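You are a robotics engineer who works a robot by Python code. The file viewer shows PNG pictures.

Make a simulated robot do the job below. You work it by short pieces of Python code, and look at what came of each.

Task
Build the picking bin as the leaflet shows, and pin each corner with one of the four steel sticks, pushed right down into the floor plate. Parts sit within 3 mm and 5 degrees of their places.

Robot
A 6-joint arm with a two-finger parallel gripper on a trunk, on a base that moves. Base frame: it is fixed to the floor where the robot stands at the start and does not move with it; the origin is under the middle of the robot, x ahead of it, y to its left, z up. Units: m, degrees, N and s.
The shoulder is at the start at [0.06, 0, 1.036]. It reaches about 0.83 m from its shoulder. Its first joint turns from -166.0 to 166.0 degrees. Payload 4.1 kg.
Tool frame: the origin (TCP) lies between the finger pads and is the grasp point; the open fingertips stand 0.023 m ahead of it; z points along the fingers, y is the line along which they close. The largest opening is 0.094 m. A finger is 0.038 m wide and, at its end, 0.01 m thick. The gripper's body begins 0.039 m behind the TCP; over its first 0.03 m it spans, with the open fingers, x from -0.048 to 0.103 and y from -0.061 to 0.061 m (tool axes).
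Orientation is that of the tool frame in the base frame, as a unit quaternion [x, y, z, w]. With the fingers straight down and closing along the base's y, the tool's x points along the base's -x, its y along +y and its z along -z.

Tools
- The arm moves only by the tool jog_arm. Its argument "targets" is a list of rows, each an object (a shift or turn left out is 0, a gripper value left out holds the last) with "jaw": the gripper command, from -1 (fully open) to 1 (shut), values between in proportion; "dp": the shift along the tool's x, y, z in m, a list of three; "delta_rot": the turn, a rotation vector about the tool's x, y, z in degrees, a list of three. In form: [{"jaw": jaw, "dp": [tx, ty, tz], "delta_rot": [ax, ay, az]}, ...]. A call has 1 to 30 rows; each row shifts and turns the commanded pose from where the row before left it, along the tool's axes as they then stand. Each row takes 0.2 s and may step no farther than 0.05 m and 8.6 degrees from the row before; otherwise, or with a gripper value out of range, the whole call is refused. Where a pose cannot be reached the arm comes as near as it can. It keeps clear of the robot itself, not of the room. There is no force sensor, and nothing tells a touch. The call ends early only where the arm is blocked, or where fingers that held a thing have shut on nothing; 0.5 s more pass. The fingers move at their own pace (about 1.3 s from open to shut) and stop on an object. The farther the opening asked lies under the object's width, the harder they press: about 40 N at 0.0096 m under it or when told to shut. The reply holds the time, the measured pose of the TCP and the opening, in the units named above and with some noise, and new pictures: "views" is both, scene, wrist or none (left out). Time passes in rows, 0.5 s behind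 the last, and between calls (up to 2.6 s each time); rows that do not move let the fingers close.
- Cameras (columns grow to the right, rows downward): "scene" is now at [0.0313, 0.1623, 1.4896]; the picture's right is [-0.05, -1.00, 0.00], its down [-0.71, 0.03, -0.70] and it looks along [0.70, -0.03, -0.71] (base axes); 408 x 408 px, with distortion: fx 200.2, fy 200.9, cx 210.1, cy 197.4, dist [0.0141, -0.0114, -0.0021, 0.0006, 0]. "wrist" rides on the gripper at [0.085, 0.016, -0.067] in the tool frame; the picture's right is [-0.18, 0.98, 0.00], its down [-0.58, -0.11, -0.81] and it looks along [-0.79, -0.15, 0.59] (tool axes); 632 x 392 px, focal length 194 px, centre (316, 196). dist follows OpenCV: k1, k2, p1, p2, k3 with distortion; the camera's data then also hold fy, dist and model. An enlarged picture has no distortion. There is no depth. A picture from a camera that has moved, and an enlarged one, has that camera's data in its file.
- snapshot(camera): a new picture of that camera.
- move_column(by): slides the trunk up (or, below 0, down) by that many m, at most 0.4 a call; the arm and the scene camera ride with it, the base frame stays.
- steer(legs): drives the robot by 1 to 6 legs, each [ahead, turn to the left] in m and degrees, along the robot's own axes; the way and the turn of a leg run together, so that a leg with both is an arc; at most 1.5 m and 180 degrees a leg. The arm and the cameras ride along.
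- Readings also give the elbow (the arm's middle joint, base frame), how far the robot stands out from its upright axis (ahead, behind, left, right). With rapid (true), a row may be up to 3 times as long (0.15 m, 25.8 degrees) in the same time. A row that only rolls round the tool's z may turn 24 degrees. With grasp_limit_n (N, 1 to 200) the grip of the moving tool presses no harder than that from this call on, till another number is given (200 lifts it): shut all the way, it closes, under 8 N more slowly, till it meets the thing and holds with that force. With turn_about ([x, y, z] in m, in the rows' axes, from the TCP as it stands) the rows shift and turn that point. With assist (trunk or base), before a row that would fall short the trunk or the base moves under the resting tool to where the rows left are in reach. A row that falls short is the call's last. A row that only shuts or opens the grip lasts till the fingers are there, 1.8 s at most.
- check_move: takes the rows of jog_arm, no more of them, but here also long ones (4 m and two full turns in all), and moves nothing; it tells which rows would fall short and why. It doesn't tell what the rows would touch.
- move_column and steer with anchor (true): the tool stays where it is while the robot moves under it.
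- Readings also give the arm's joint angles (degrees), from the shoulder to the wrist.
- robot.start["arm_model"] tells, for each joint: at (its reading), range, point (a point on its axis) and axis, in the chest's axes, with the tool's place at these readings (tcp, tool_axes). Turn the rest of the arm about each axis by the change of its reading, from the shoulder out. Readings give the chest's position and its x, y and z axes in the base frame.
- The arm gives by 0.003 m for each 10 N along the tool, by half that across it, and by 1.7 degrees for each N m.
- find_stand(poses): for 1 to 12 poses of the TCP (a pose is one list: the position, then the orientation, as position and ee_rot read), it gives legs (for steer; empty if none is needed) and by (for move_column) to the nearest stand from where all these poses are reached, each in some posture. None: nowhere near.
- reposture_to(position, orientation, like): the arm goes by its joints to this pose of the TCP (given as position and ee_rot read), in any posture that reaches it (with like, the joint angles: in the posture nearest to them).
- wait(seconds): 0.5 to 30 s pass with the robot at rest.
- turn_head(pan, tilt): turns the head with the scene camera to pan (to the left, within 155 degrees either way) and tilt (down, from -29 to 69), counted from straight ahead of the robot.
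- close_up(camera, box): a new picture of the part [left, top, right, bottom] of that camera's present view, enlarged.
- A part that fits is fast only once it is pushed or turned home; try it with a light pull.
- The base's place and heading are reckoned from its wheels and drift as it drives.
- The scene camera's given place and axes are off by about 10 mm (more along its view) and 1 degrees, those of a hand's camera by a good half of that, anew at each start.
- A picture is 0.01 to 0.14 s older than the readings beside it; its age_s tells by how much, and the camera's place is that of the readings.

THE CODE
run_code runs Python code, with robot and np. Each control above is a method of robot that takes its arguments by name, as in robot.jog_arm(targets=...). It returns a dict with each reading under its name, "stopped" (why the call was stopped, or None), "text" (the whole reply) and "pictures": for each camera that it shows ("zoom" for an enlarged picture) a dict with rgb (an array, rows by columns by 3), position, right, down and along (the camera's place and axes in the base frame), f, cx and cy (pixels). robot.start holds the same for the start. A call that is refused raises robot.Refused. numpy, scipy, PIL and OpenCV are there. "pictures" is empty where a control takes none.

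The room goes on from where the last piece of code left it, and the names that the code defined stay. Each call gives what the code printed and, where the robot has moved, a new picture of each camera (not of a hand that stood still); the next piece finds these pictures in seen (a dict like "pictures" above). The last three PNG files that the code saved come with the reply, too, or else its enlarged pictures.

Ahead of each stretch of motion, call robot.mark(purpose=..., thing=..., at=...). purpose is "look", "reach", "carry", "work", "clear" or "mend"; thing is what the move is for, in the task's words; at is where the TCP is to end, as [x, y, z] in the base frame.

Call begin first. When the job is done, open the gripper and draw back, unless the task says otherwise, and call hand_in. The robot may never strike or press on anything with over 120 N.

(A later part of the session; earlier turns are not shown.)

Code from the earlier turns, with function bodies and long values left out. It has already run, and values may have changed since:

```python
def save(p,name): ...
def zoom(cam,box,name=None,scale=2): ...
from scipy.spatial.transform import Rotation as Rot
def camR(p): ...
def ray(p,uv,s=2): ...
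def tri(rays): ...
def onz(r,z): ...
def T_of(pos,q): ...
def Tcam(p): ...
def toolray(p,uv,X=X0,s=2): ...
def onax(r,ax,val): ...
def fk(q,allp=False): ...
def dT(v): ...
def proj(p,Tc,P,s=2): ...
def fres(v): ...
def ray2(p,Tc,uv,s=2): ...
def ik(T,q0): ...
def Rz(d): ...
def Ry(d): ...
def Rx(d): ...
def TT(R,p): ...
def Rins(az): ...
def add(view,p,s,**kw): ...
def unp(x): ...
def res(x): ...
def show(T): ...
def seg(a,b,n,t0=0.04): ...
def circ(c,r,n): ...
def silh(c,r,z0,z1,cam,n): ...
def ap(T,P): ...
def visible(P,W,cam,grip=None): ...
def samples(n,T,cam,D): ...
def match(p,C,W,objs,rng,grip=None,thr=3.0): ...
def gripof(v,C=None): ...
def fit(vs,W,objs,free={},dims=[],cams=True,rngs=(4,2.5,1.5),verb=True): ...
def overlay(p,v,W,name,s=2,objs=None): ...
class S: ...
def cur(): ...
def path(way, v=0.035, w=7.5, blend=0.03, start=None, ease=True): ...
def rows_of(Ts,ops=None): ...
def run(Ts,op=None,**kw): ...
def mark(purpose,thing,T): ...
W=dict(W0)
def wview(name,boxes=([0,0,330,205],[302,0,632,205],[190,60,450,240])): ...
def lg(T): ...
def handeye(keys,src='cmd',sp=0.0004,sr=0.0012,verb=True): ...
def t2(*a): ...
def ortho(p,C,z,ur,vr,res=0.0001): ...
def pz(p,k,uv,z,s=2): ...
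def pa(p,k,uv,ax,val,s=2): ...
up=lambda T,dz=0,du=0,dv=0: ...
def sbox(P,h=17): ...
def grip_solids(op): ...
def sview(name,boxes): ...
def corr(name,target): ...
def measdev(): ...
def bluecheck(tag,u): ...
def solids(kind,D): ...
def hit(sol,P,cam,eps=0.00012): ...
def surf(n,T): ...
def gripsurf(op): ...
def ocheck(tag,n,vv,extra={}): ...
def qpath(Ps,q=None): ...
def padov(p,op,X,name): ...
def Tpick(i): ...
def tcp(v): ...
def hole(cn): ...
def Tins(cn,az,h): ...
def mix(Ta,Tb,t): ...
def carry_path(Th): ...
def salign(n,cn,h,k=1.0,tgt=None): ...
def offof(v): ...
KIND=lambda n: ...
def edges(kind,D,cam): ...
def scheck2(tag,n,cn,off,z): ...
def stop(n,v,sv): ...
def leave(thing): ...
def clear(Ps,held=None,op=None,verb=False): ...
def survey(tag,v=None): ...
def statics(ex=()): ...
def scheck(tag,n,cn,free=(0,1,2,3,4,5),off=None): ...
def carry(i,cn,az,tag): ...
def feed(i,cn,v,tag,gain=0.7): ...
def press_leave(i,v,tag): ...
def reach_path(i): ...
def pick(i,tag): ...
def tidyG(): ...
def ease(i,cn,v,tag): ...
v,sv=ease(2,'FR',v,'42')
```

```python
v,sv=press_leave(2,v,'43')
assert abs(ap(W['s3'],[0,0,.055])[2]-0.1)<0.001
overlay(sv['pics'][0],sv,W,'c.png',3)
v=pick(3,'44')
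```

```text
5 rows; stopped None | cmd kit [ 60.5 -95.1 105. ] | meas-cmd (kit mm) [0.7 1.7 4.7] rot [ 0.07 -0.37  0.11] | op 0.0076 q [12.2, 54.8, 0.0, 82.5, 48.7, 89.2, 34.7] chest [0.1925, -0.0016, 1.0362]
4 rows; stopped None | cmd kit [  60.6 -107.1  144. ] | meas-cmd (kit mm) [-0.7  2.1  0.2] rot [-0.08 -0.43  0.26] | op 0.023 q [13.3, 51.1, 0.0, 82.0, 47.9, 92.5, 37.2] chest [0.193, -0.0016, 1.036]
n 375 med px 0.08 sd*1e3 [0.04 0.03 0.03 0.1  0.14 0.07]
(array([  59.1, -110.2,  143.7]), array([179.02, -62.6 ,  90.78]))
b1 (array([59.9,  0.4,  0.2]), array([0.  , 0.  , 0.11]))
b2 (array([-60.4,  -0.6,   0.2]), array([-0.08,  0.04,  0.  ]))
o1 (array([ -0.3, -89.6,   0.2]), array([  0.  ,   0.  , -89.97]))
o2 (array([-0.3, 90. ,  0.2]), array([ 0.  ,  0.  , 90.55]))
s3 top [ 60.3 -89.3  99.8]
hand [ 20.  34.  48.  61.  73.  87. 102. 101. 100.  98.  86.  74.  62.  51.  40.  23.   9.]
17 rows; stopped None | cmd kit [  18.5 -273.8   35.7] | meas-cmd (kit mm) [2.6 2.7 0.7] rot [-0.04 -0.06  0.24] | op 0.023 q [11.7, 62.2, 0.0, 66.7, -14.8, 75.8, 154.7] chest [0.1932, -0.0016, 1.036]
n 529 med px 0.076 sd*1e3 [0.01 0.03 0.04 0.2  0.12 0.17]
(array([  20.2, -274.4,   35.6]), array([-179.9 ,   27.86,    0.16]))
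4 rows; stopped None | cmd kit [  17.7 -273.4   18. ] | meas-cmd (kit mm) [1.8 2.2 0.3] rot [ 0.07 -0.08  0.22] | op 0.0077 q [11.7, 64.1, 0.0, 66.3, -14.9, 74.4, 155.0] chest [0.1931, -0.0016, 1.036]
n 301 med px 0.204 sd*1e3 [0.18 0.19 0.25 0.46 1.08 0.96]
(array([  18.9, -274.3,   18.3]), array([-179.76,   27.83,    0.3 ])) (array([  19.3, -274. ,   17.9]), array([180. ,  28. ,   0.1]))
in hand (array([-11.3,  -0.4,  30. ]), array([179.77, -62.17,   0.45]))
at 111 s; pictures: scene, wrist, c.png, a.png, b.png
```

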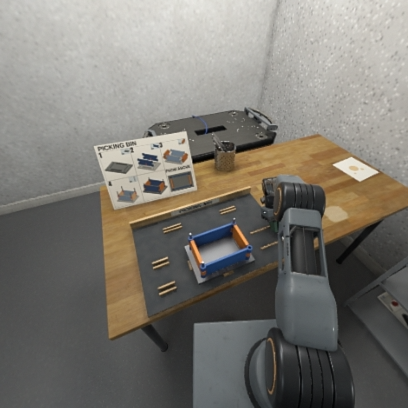

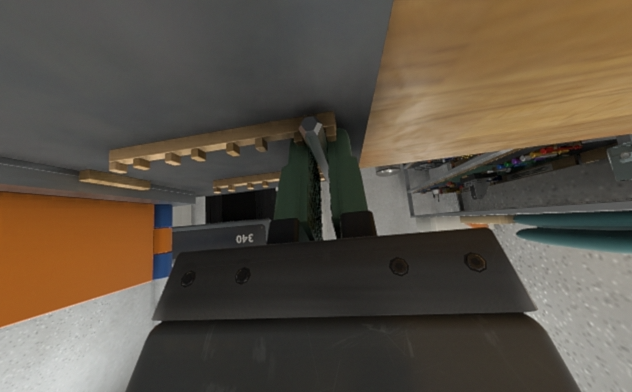

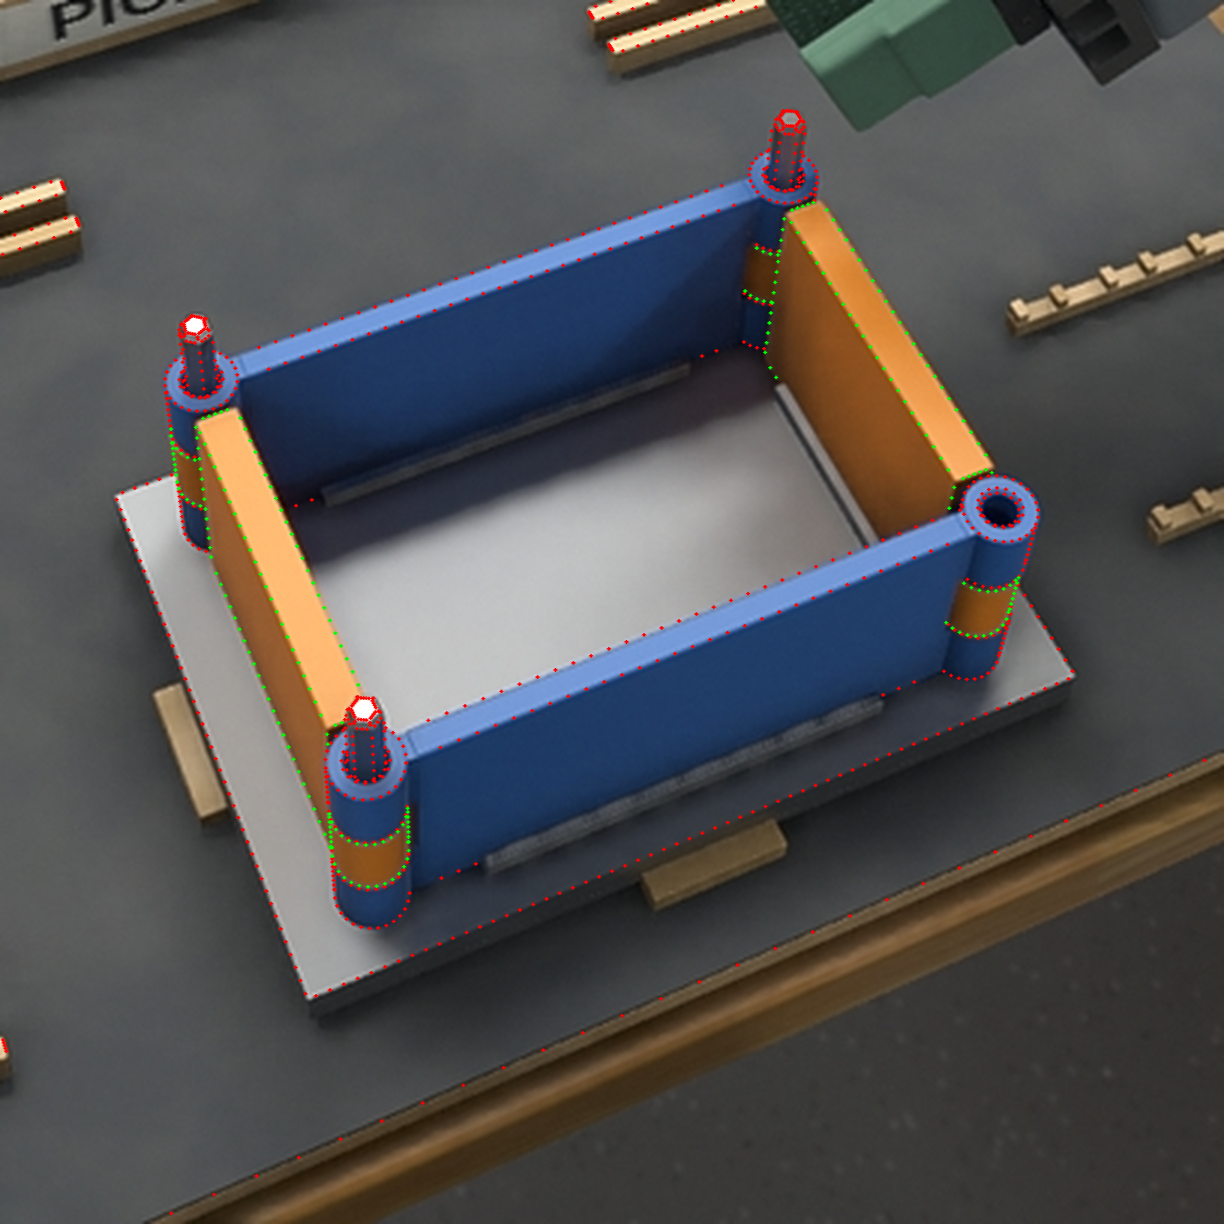

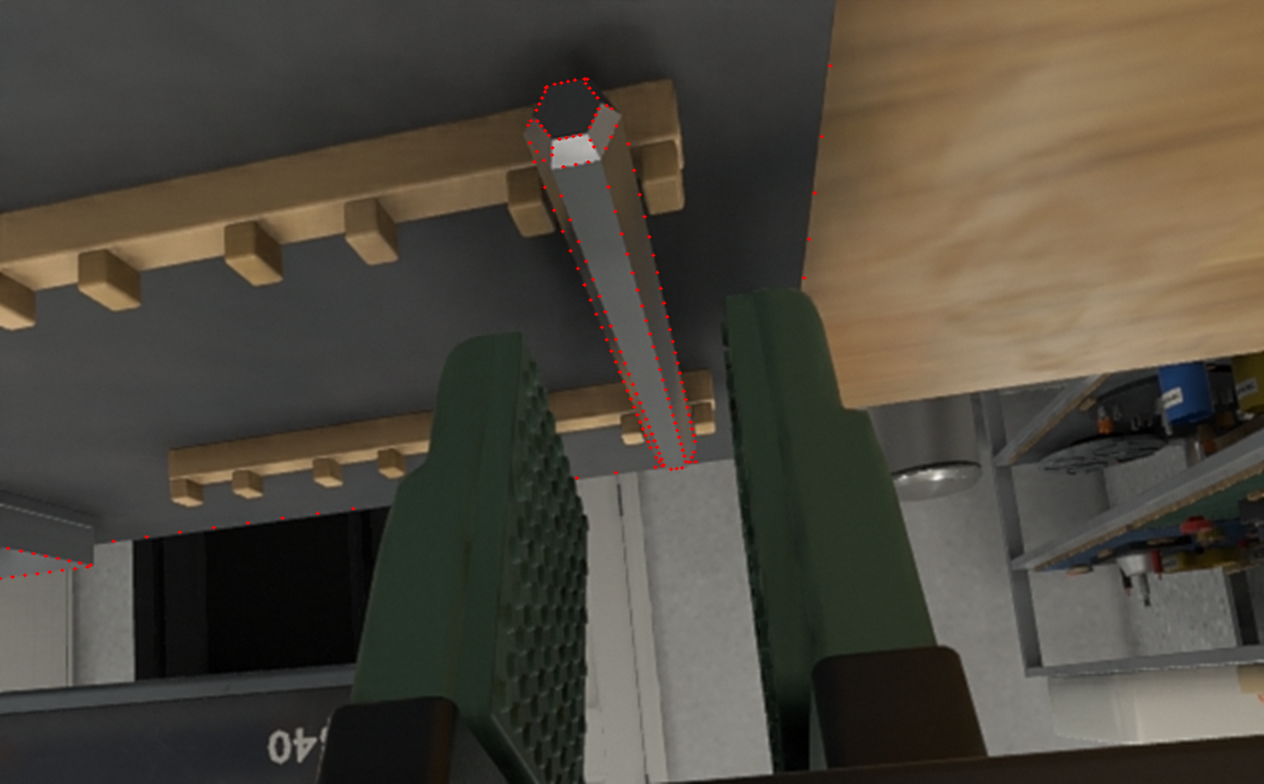

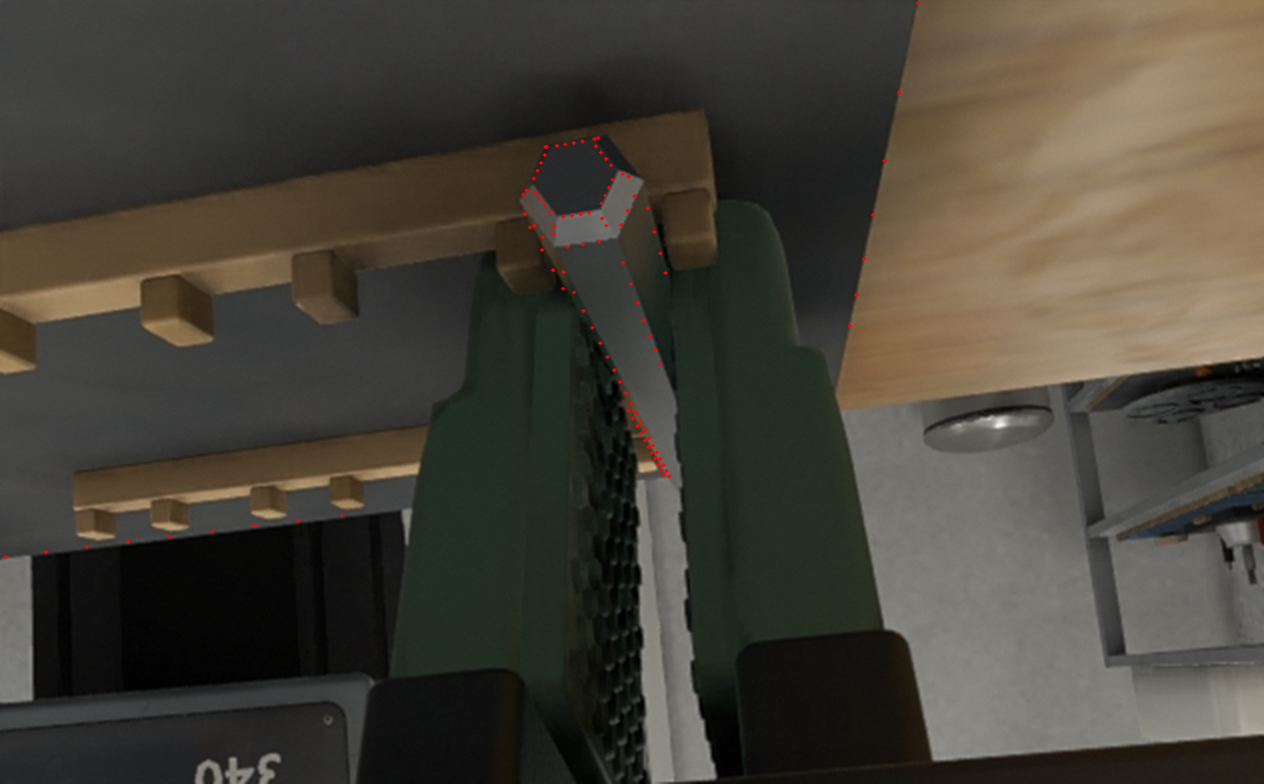

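```python
tidyG()
v,sv=carry(3,'NR',90,'45')
```

```text
held [155. 156. 154. 153. 147. 143. 141. 139. 139. 141. 145. 132. 104.  75.  47.  28.  21.   6.   3.]
hand [116. 116. 117. 119. 126. 135. 134. 133. 135. 138. 142. 135. 121. 104.  90.  81.  72.  57.   5.]
[ 12.  34.  67. -15.  69.  22.   0.] [ 24.  62. 107.  41.  90. 155.   0.]
18 rows; stopped None | cmd kit [ -60.5 -109.2  158.5] | meas-cmd (kit mm) [0.5 2.2 2.1] rot [-0.06  0.06  0.11] | op 0.0077 q [22.0, 36.3, 0.0, 107.6, 41.1, 88.7, 25.8] chest [0.193, -0.0016, 1.036]
n 1552 med px 0.184 sd*1e3 [0.05 0.04 0.04 0.17 0.16 0.13]
tcp (array([ -61.3, -110.6,  158.3]), array([179.41, -62.37,  90.38])) cmd (array([ -60.5, -109.2,  158.5]), array([179.86, -62.37,  90.13])) hole [-60.3 -90.5  74.1]
by grasp tip-hole [-0.62  0.96  5.06] lean [-0.21 -0.01]
n 675 med px 0.223 sd*1e3 [0.03 0.03 0.03 0.57 0.63 3.56]
by fit tip-hole [-1.02  1.29  5.95] lean [ 0.01 -0.33]
in hand (array([-10.8,  -0.2,  29.5]), array([-179.05,  -62.04,   -0.75]))
at 115 s; pictures: scene, wrist, a.png, b.png, c.png
```

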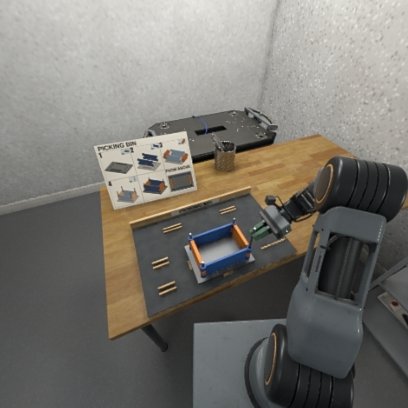

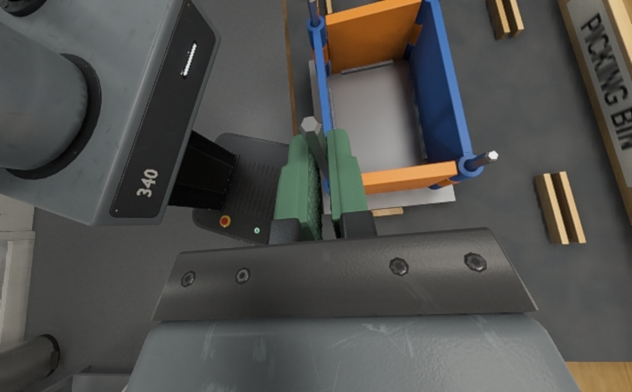

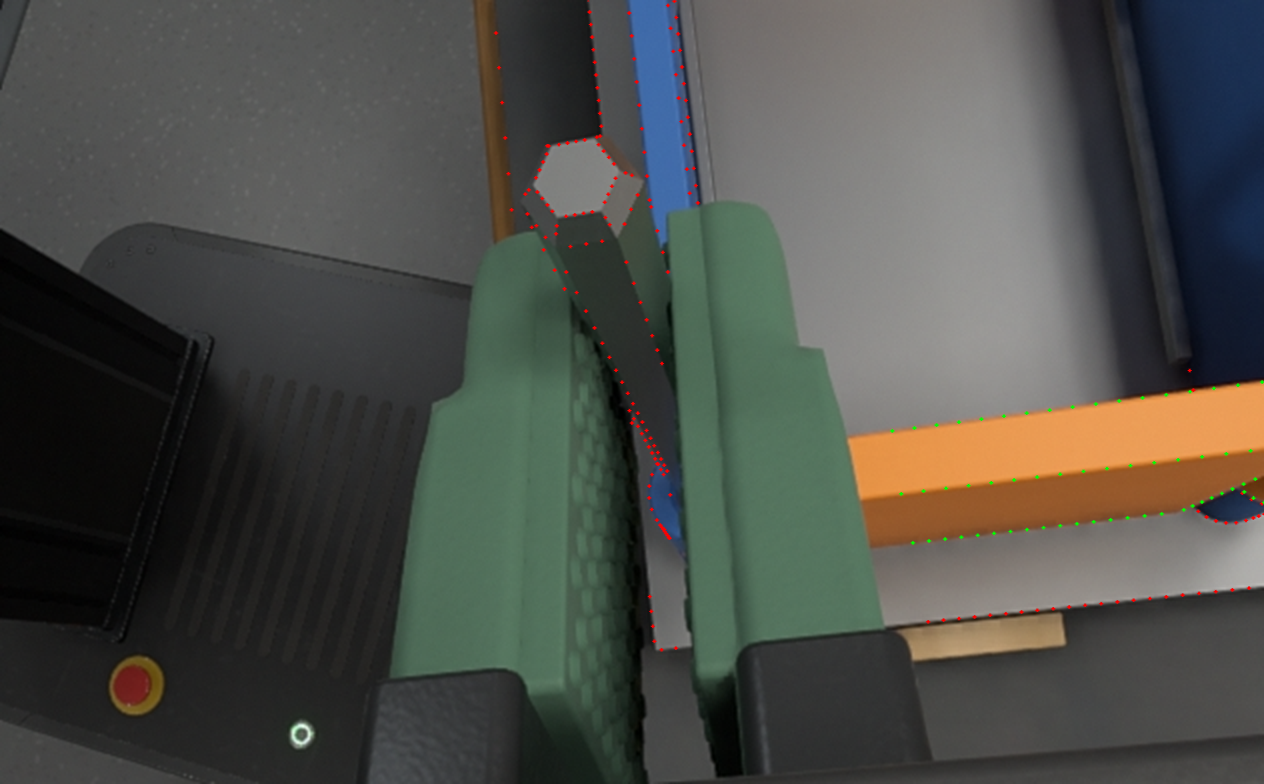

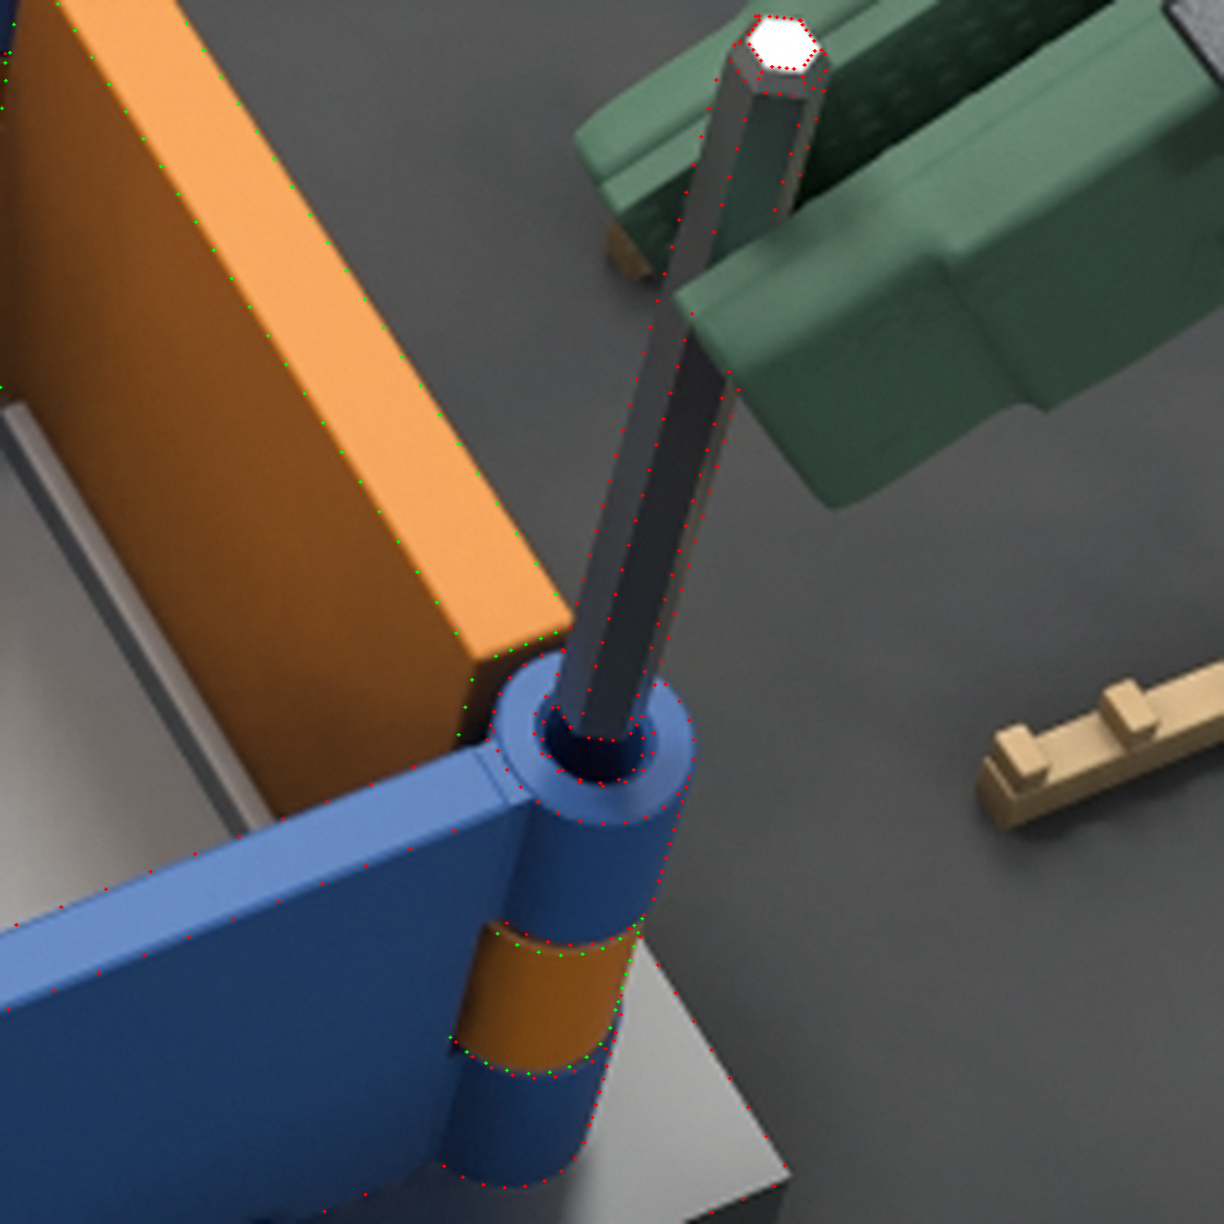

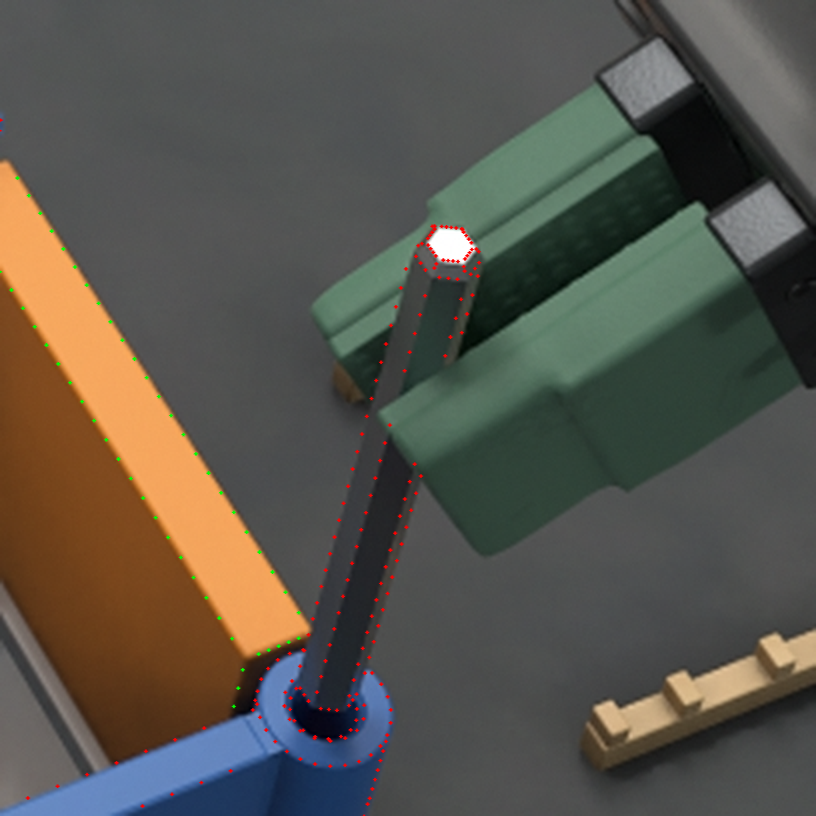

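```python
v,sv=feed(3,'NR',v,'46',gain=np.array([0.7,0.3]))
```

```text
9 rows; stopped None | cmd kit [ -59.7 -109.3  121.1] | meas-cmd (kit mm) [-0.7  2.7 -0.1] rot [0.1  0.07 0.11] | op 0.0077 q [22.1, 41.8, 0.0, 106.6, 41.2, 85.3, 22.8] chest [0.1931, -0.0017, 1.036]
3 rows; stopped None | cmd kit [ -59.7 -109.3  106.2] | meas-cmd (kit mm) [-0.8  1.1  1.4] rot [0.1  0.07 0.11] | op 0.0077 q [22.1, 43.9, 0.0, 106.1, 41.3, 84.1, 21.8] chest [0.1931, -0.0017, 1.036]
n 1014 med px 0.177 sd*1e3 [0.04 0.03 0.02 0.19 0.13 0.13]
tcp (array([ -60.8, -111.3,  105.5]), array([179.49, -62.36,  90.27])) cmd (array([ -59.7, -109.3,  106.2]), array([179.85, -62.2 ,  90.13])) hole [-60.3 -90.5  74.1]
by grasp tip-hole [ -0.6    0.58 -46.85] lean [ 0.05 -0.31]
n 476 med px 0.173 sd*1e3 [0.09 0.06 0.02 1.15 1.69 3.5 ]
by fit tip-hole [ -2.58   2.14 -46.88] lean [ 1.07 -1.11]
in hand (array([-10.5,  -1.2,  30.2]), array([-178.65,  -61.25,   -0.04]))
at 118 s; pictures: scene, wrist, a.png, b.png, c.png
```

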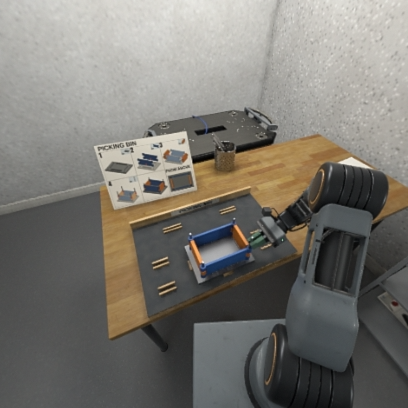

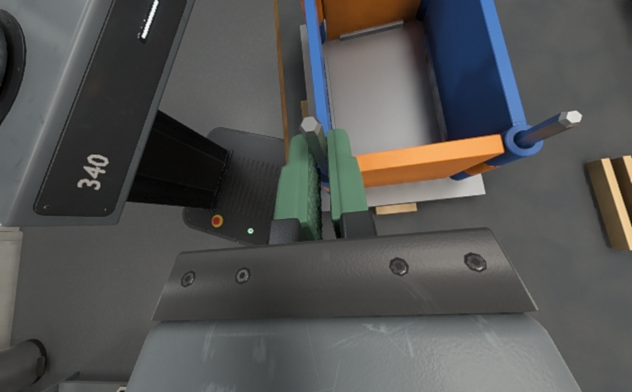

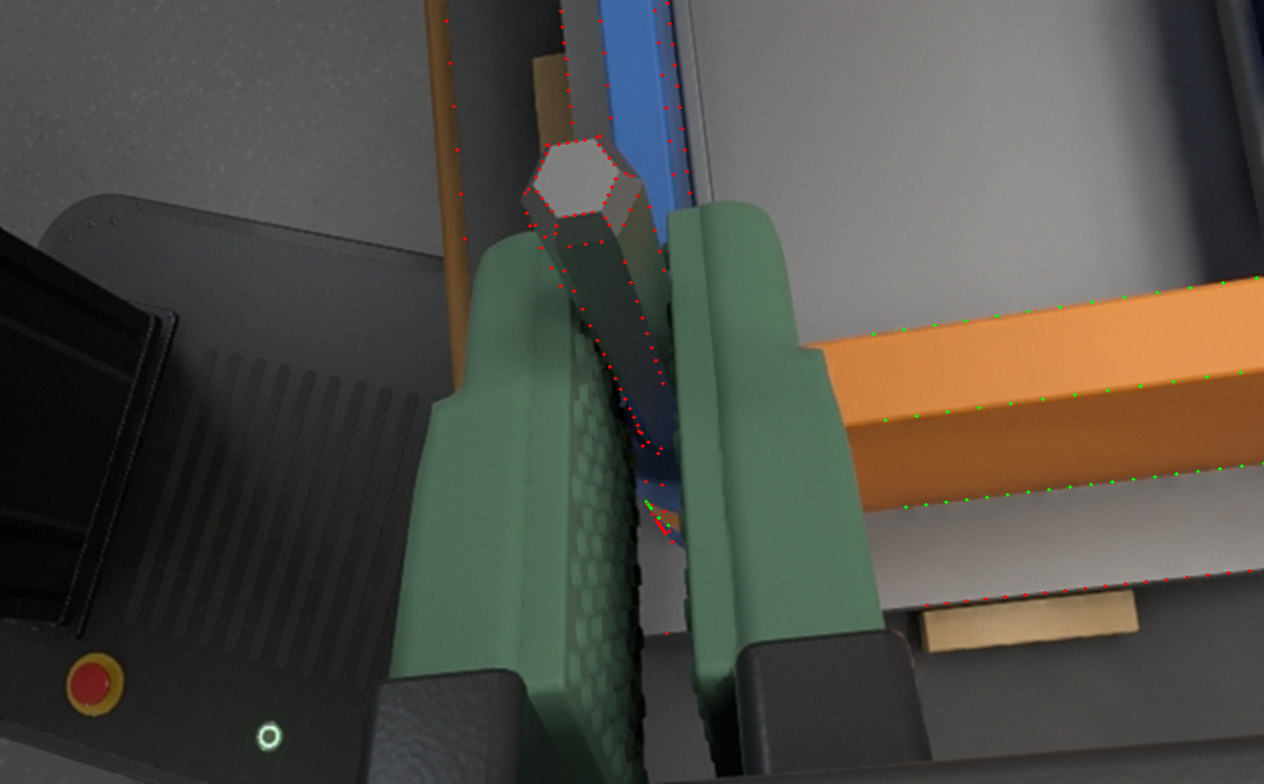

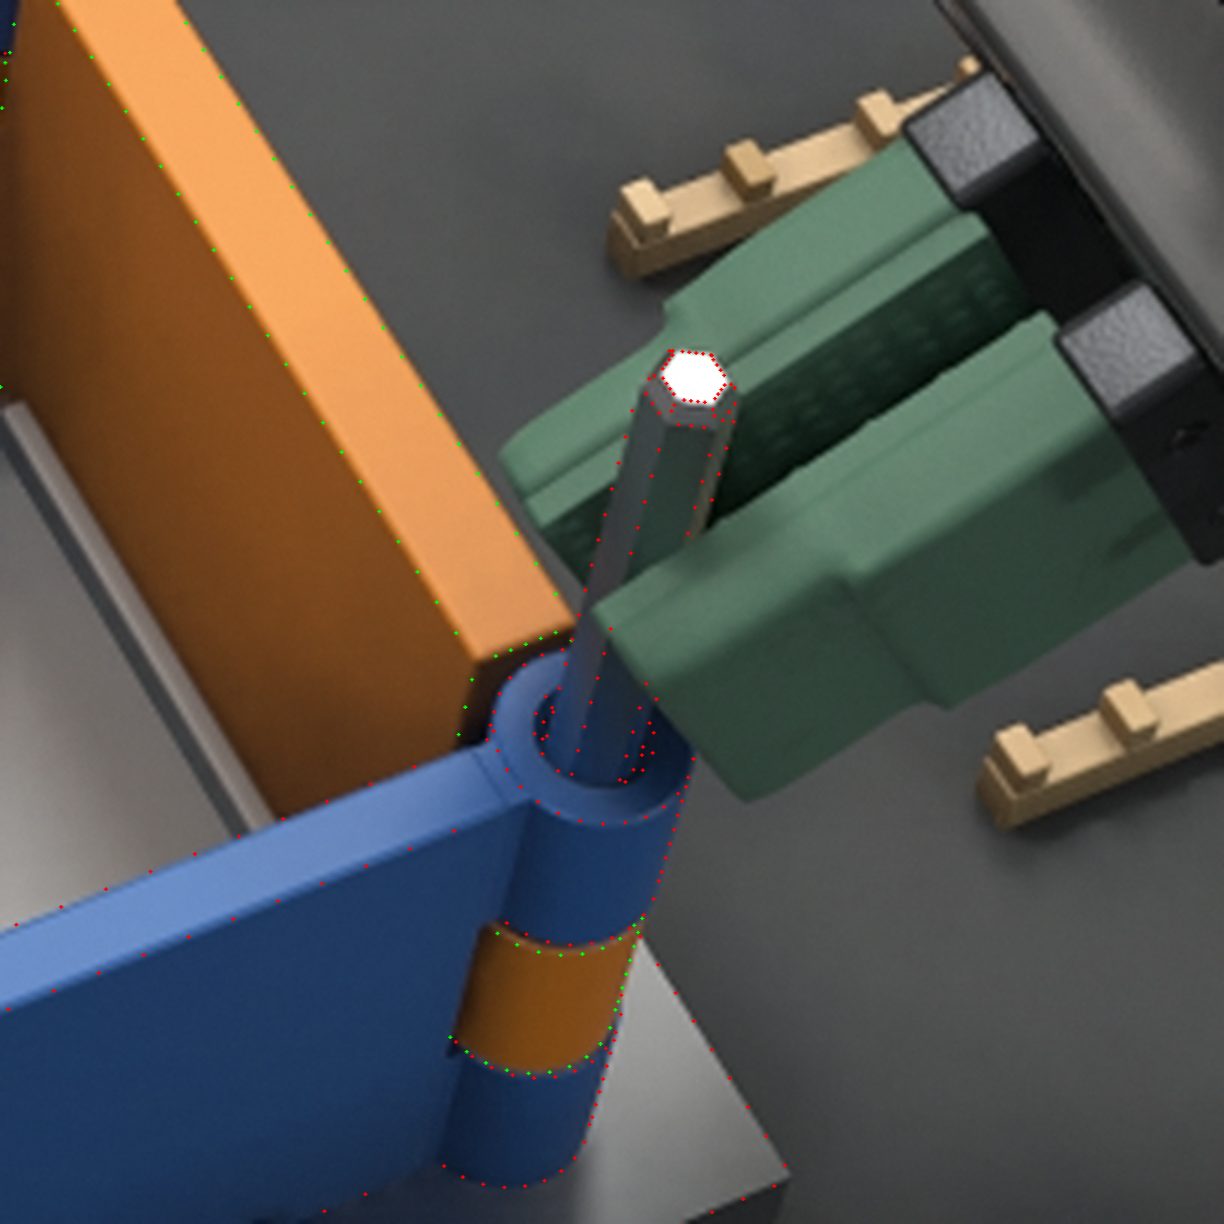

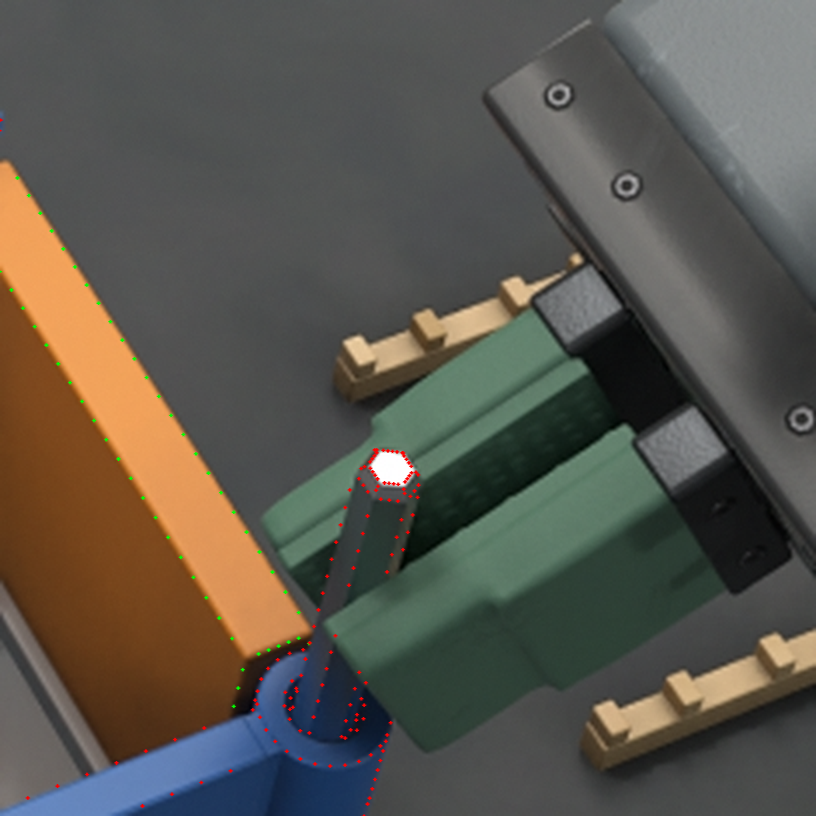

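```python
off=offof(v);W['s4']=tcp(v)@S.G
run([cur()],op=0.018)
v,sv=scheck2('47','s4','NR',off,0.045);stop('s4',v,sv)
```

```text
1 rows; stopped None | cmd kit [ -59.7 -109.3  106.2] | meas-cmd (kit mm) [-0.8  1.1  1.5] rot [0.02 0.01 0.08] | op 0.0176 q [22.0, 43.9, 0.0, 106.1, 41.3, 84.0, 21.8] chest [0.1931, -0.0017, 1.036]
n 229 med px 0.096 sd*1e3 [0.07 0.1  0.08 0.5  0.32 0.11]
tcp (array([ -60.7, -111.3,  105.7]), array([179.56, -62.28,  90.2 ]))
s4 top [-59.8 -90.2 100.2]
at 119 s; pictures: scene, wrist, a.png, b.png, c.png
```

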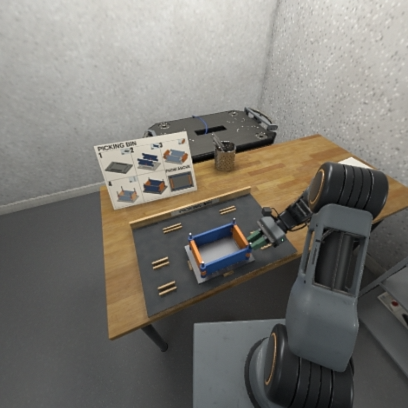

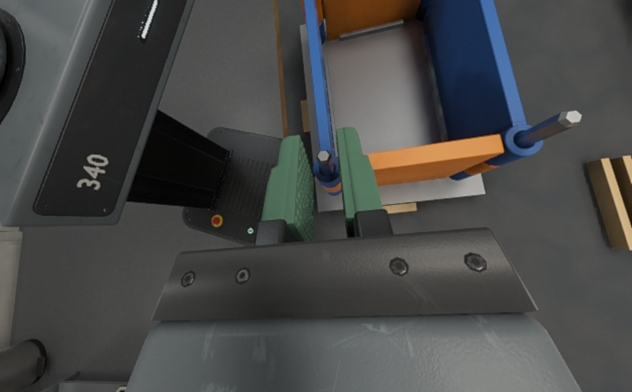

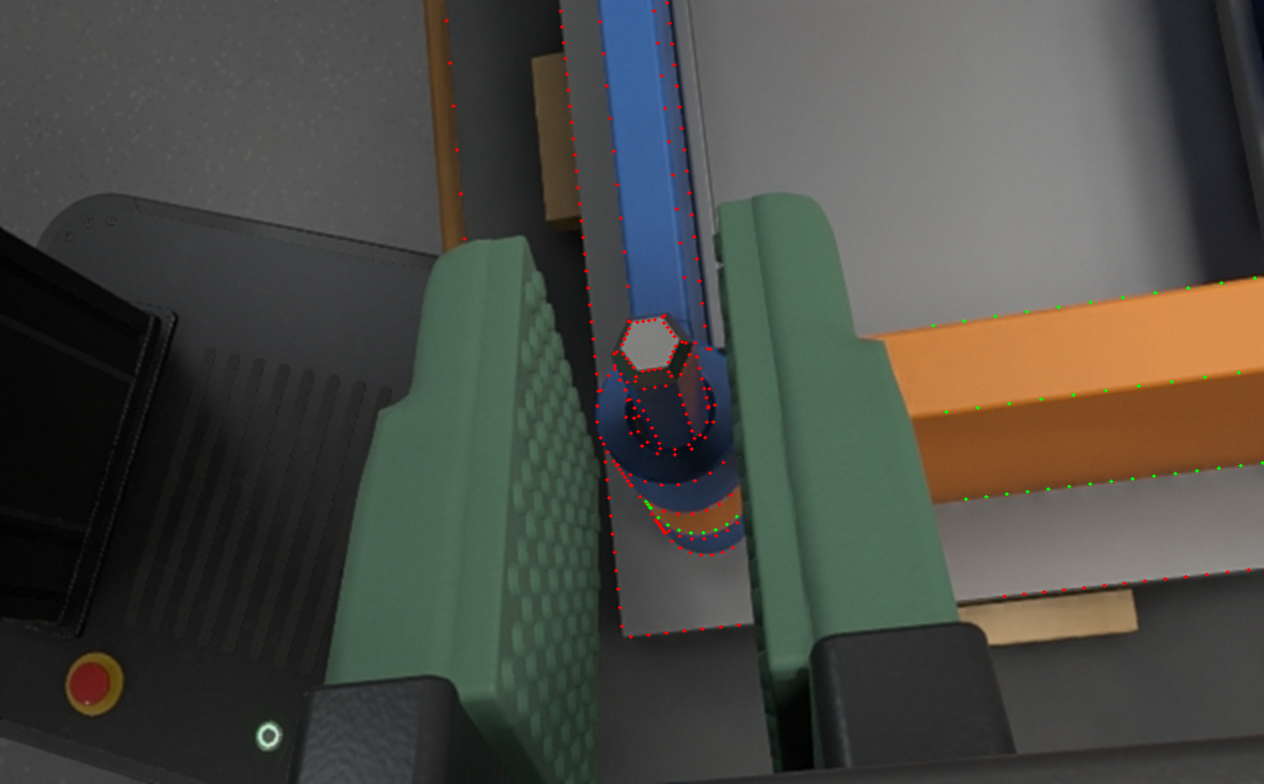

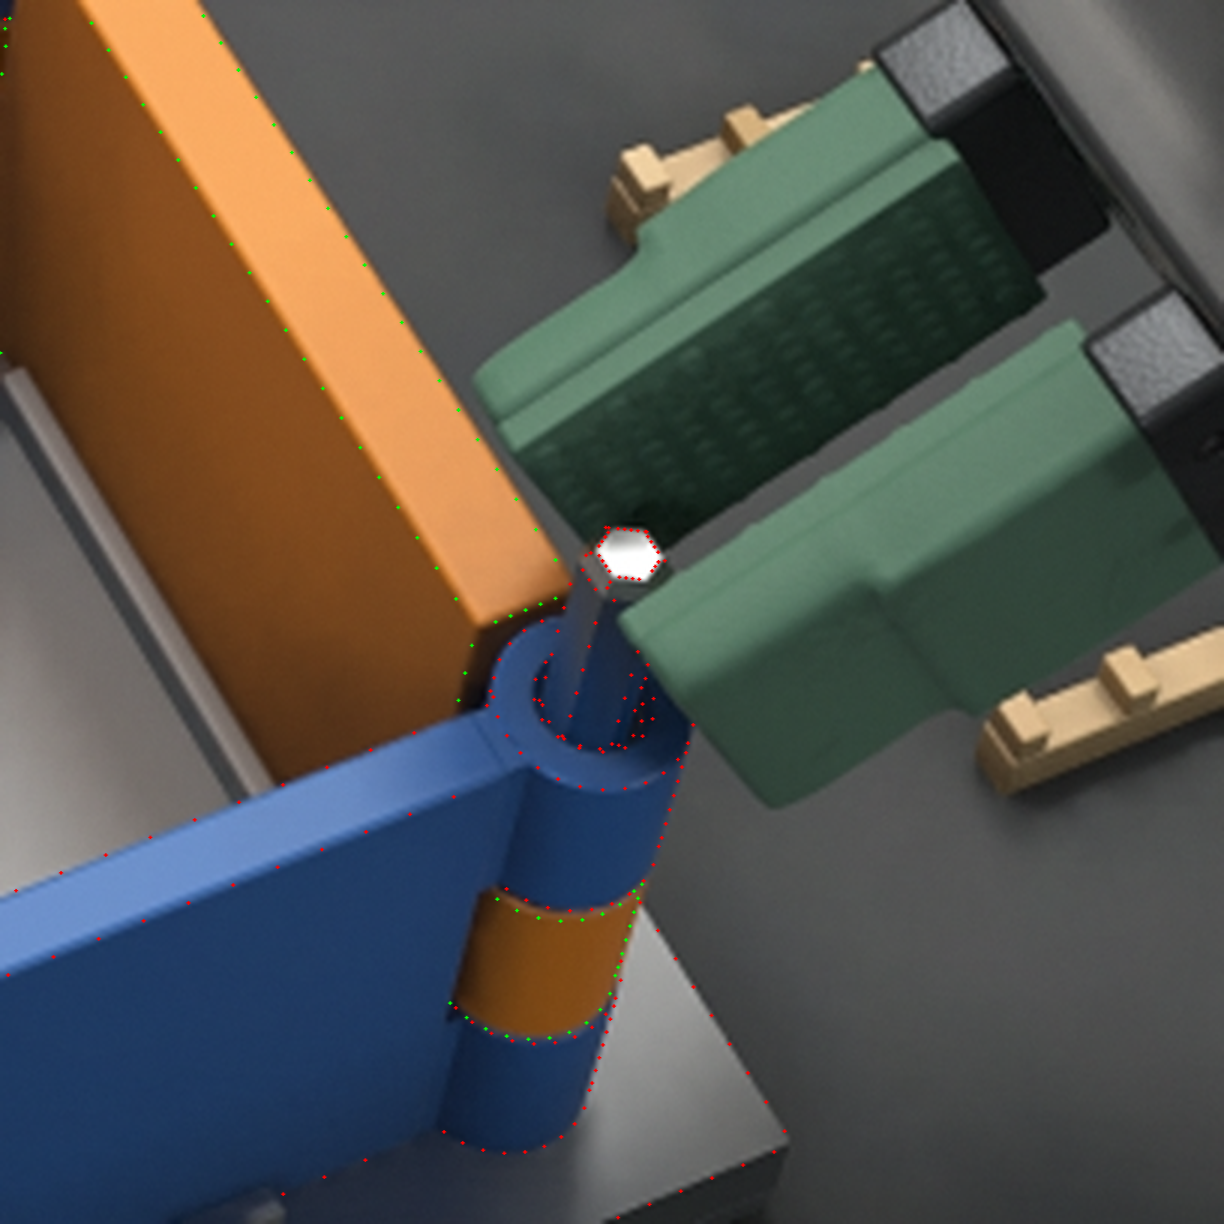

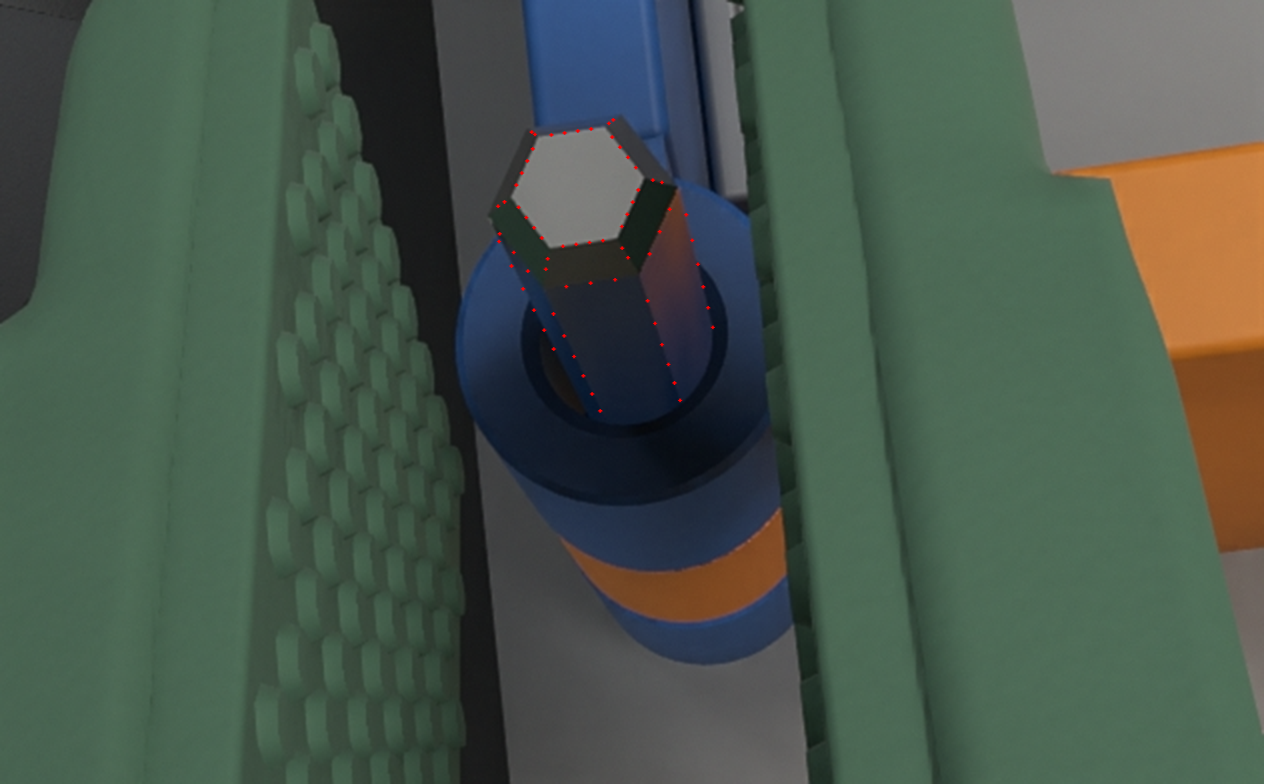

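```python
c=cur();off=offof(v);Tr=up(c,0.003,0.0004,0.012)
mark('work','fourth steel stick',up(Tr,-0.001))
run([up(Tr,0,0,-0.005),Tr,Tr,up(Tr,-0.002),up(Tr,-0.004)],op=[None,None,0.0,0.0,0.0])
Tn=up(Tr,-0.001);Te=up(Tr,0.13,0.0,-0.07);mark('clear','fourth steel stick',Te)
Ps=path([Te],start=Tn,v=0.035)
run([Tn,Tn]+Ps,op=[0.0,0.023]+[0.094]*len(Ps))
v=wview('W48',([0,30,330,235],[302,30,632,235],[240,60,480,210],[275,100,381,166],[150,0,480,205],[380,80,486,146],[290,0,450,100]));v['C']=off@v['C']
fit([v],W,list(W),rngs=(10,6,3),verb=False);fit([v],W,['c','m','p'],rngs=(3,1.5));print(show(tcp(v)))
sv=survey('48',v)
ws=['b1','b2','o1','o2'];fit([sv,v],W,ws,{k:range(6) for k in ws},cams=False,rngs=(3,1.5))
for k in ws:print(k,show(W[k]))
for n in('s1','s2','s3','s4'):stop(n,v,sv)
zoom('scene',[176,210,266,300],'a.png',3);zoom('wrist',[230,0,530,200],'b.png');overlay(sv['pics'][0],sv,W,'c.png',2)
```

```text
5 rows; stopped None | cmd kit [-59.3 -97.3 105.2] | meas-cmd (kit mm) [0.9 2.5 5.7] rot [ 0.38 -0.05  0.08] | op 0.0077 q [20.9, 42.9, 0.0, 107.6, 42.4, 83.4, 21.8] chest [0.1912, -0.0015, 1.0365]
8 rows; stopped None | cmd kit [ -59.3 -167.3  239.2] | meas-cmd (kit mm) [-0.3  1.8  0.8] rot [-0.04  0.27  0.13] | op 0.0943 q [27.2, 32.8, 0.0, 96.2, 37.8, 102.2, 32.7] chest [0.1918, -0.0016, 1.0355]
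n 948 med px 0.128 sd*1e3 [0.07 0.06 0.08 0.16 0.2  0.07]
(array([ -61.3, -170.3,  237.6]), array([179.82, -62.1 ,  89.89]))
b1 (array([59.9,  0.4,  0.2]), array([0.  , 0.  , 0.07]))
b2 (array([-60.4,  -0.4,   0.2]), array([-0.08,  0.04,  0.06]))
o1 (array([ -0.2, -89.8,   0.2]), array([  0.  ,   0.  , -89.85]))
o2 (array([-0.4, 90. ,  0.2]), array([ 0.  ,  0.  , 90.55]))
n 4025 med px 0.201 sd*1e3 [0.03 0.03 0.02 0.57 0.44 0.33 0.02 0.03 0.02 0.56 0.31 0.3 ]
b1 (array([59.9,  0.5, -0.1]), array([0.23, 0.08, 0.16]))
b2 (array([-60.3,  -0.2,   0.1]), array([ 0.07, -0.  ,  0.07]))
o1 (array([ -0.2, -89.7,   0.3]), array([  0.04,   0.01, -89.85]))
o2 (array([-0.4, 90.2,  0.2]), array([ 0.03, -0.24, 90.5 ]))
s1 top [59.3 90.3 99.9]
s2 top [-60.4  89.4 100. ]
s3 top [ 33.1 -71.3 138.8]
s4 top [-60.  -90.2  99.8]
at 123 s; pictures: scene, wrist, a.png, b.png, c.png
```

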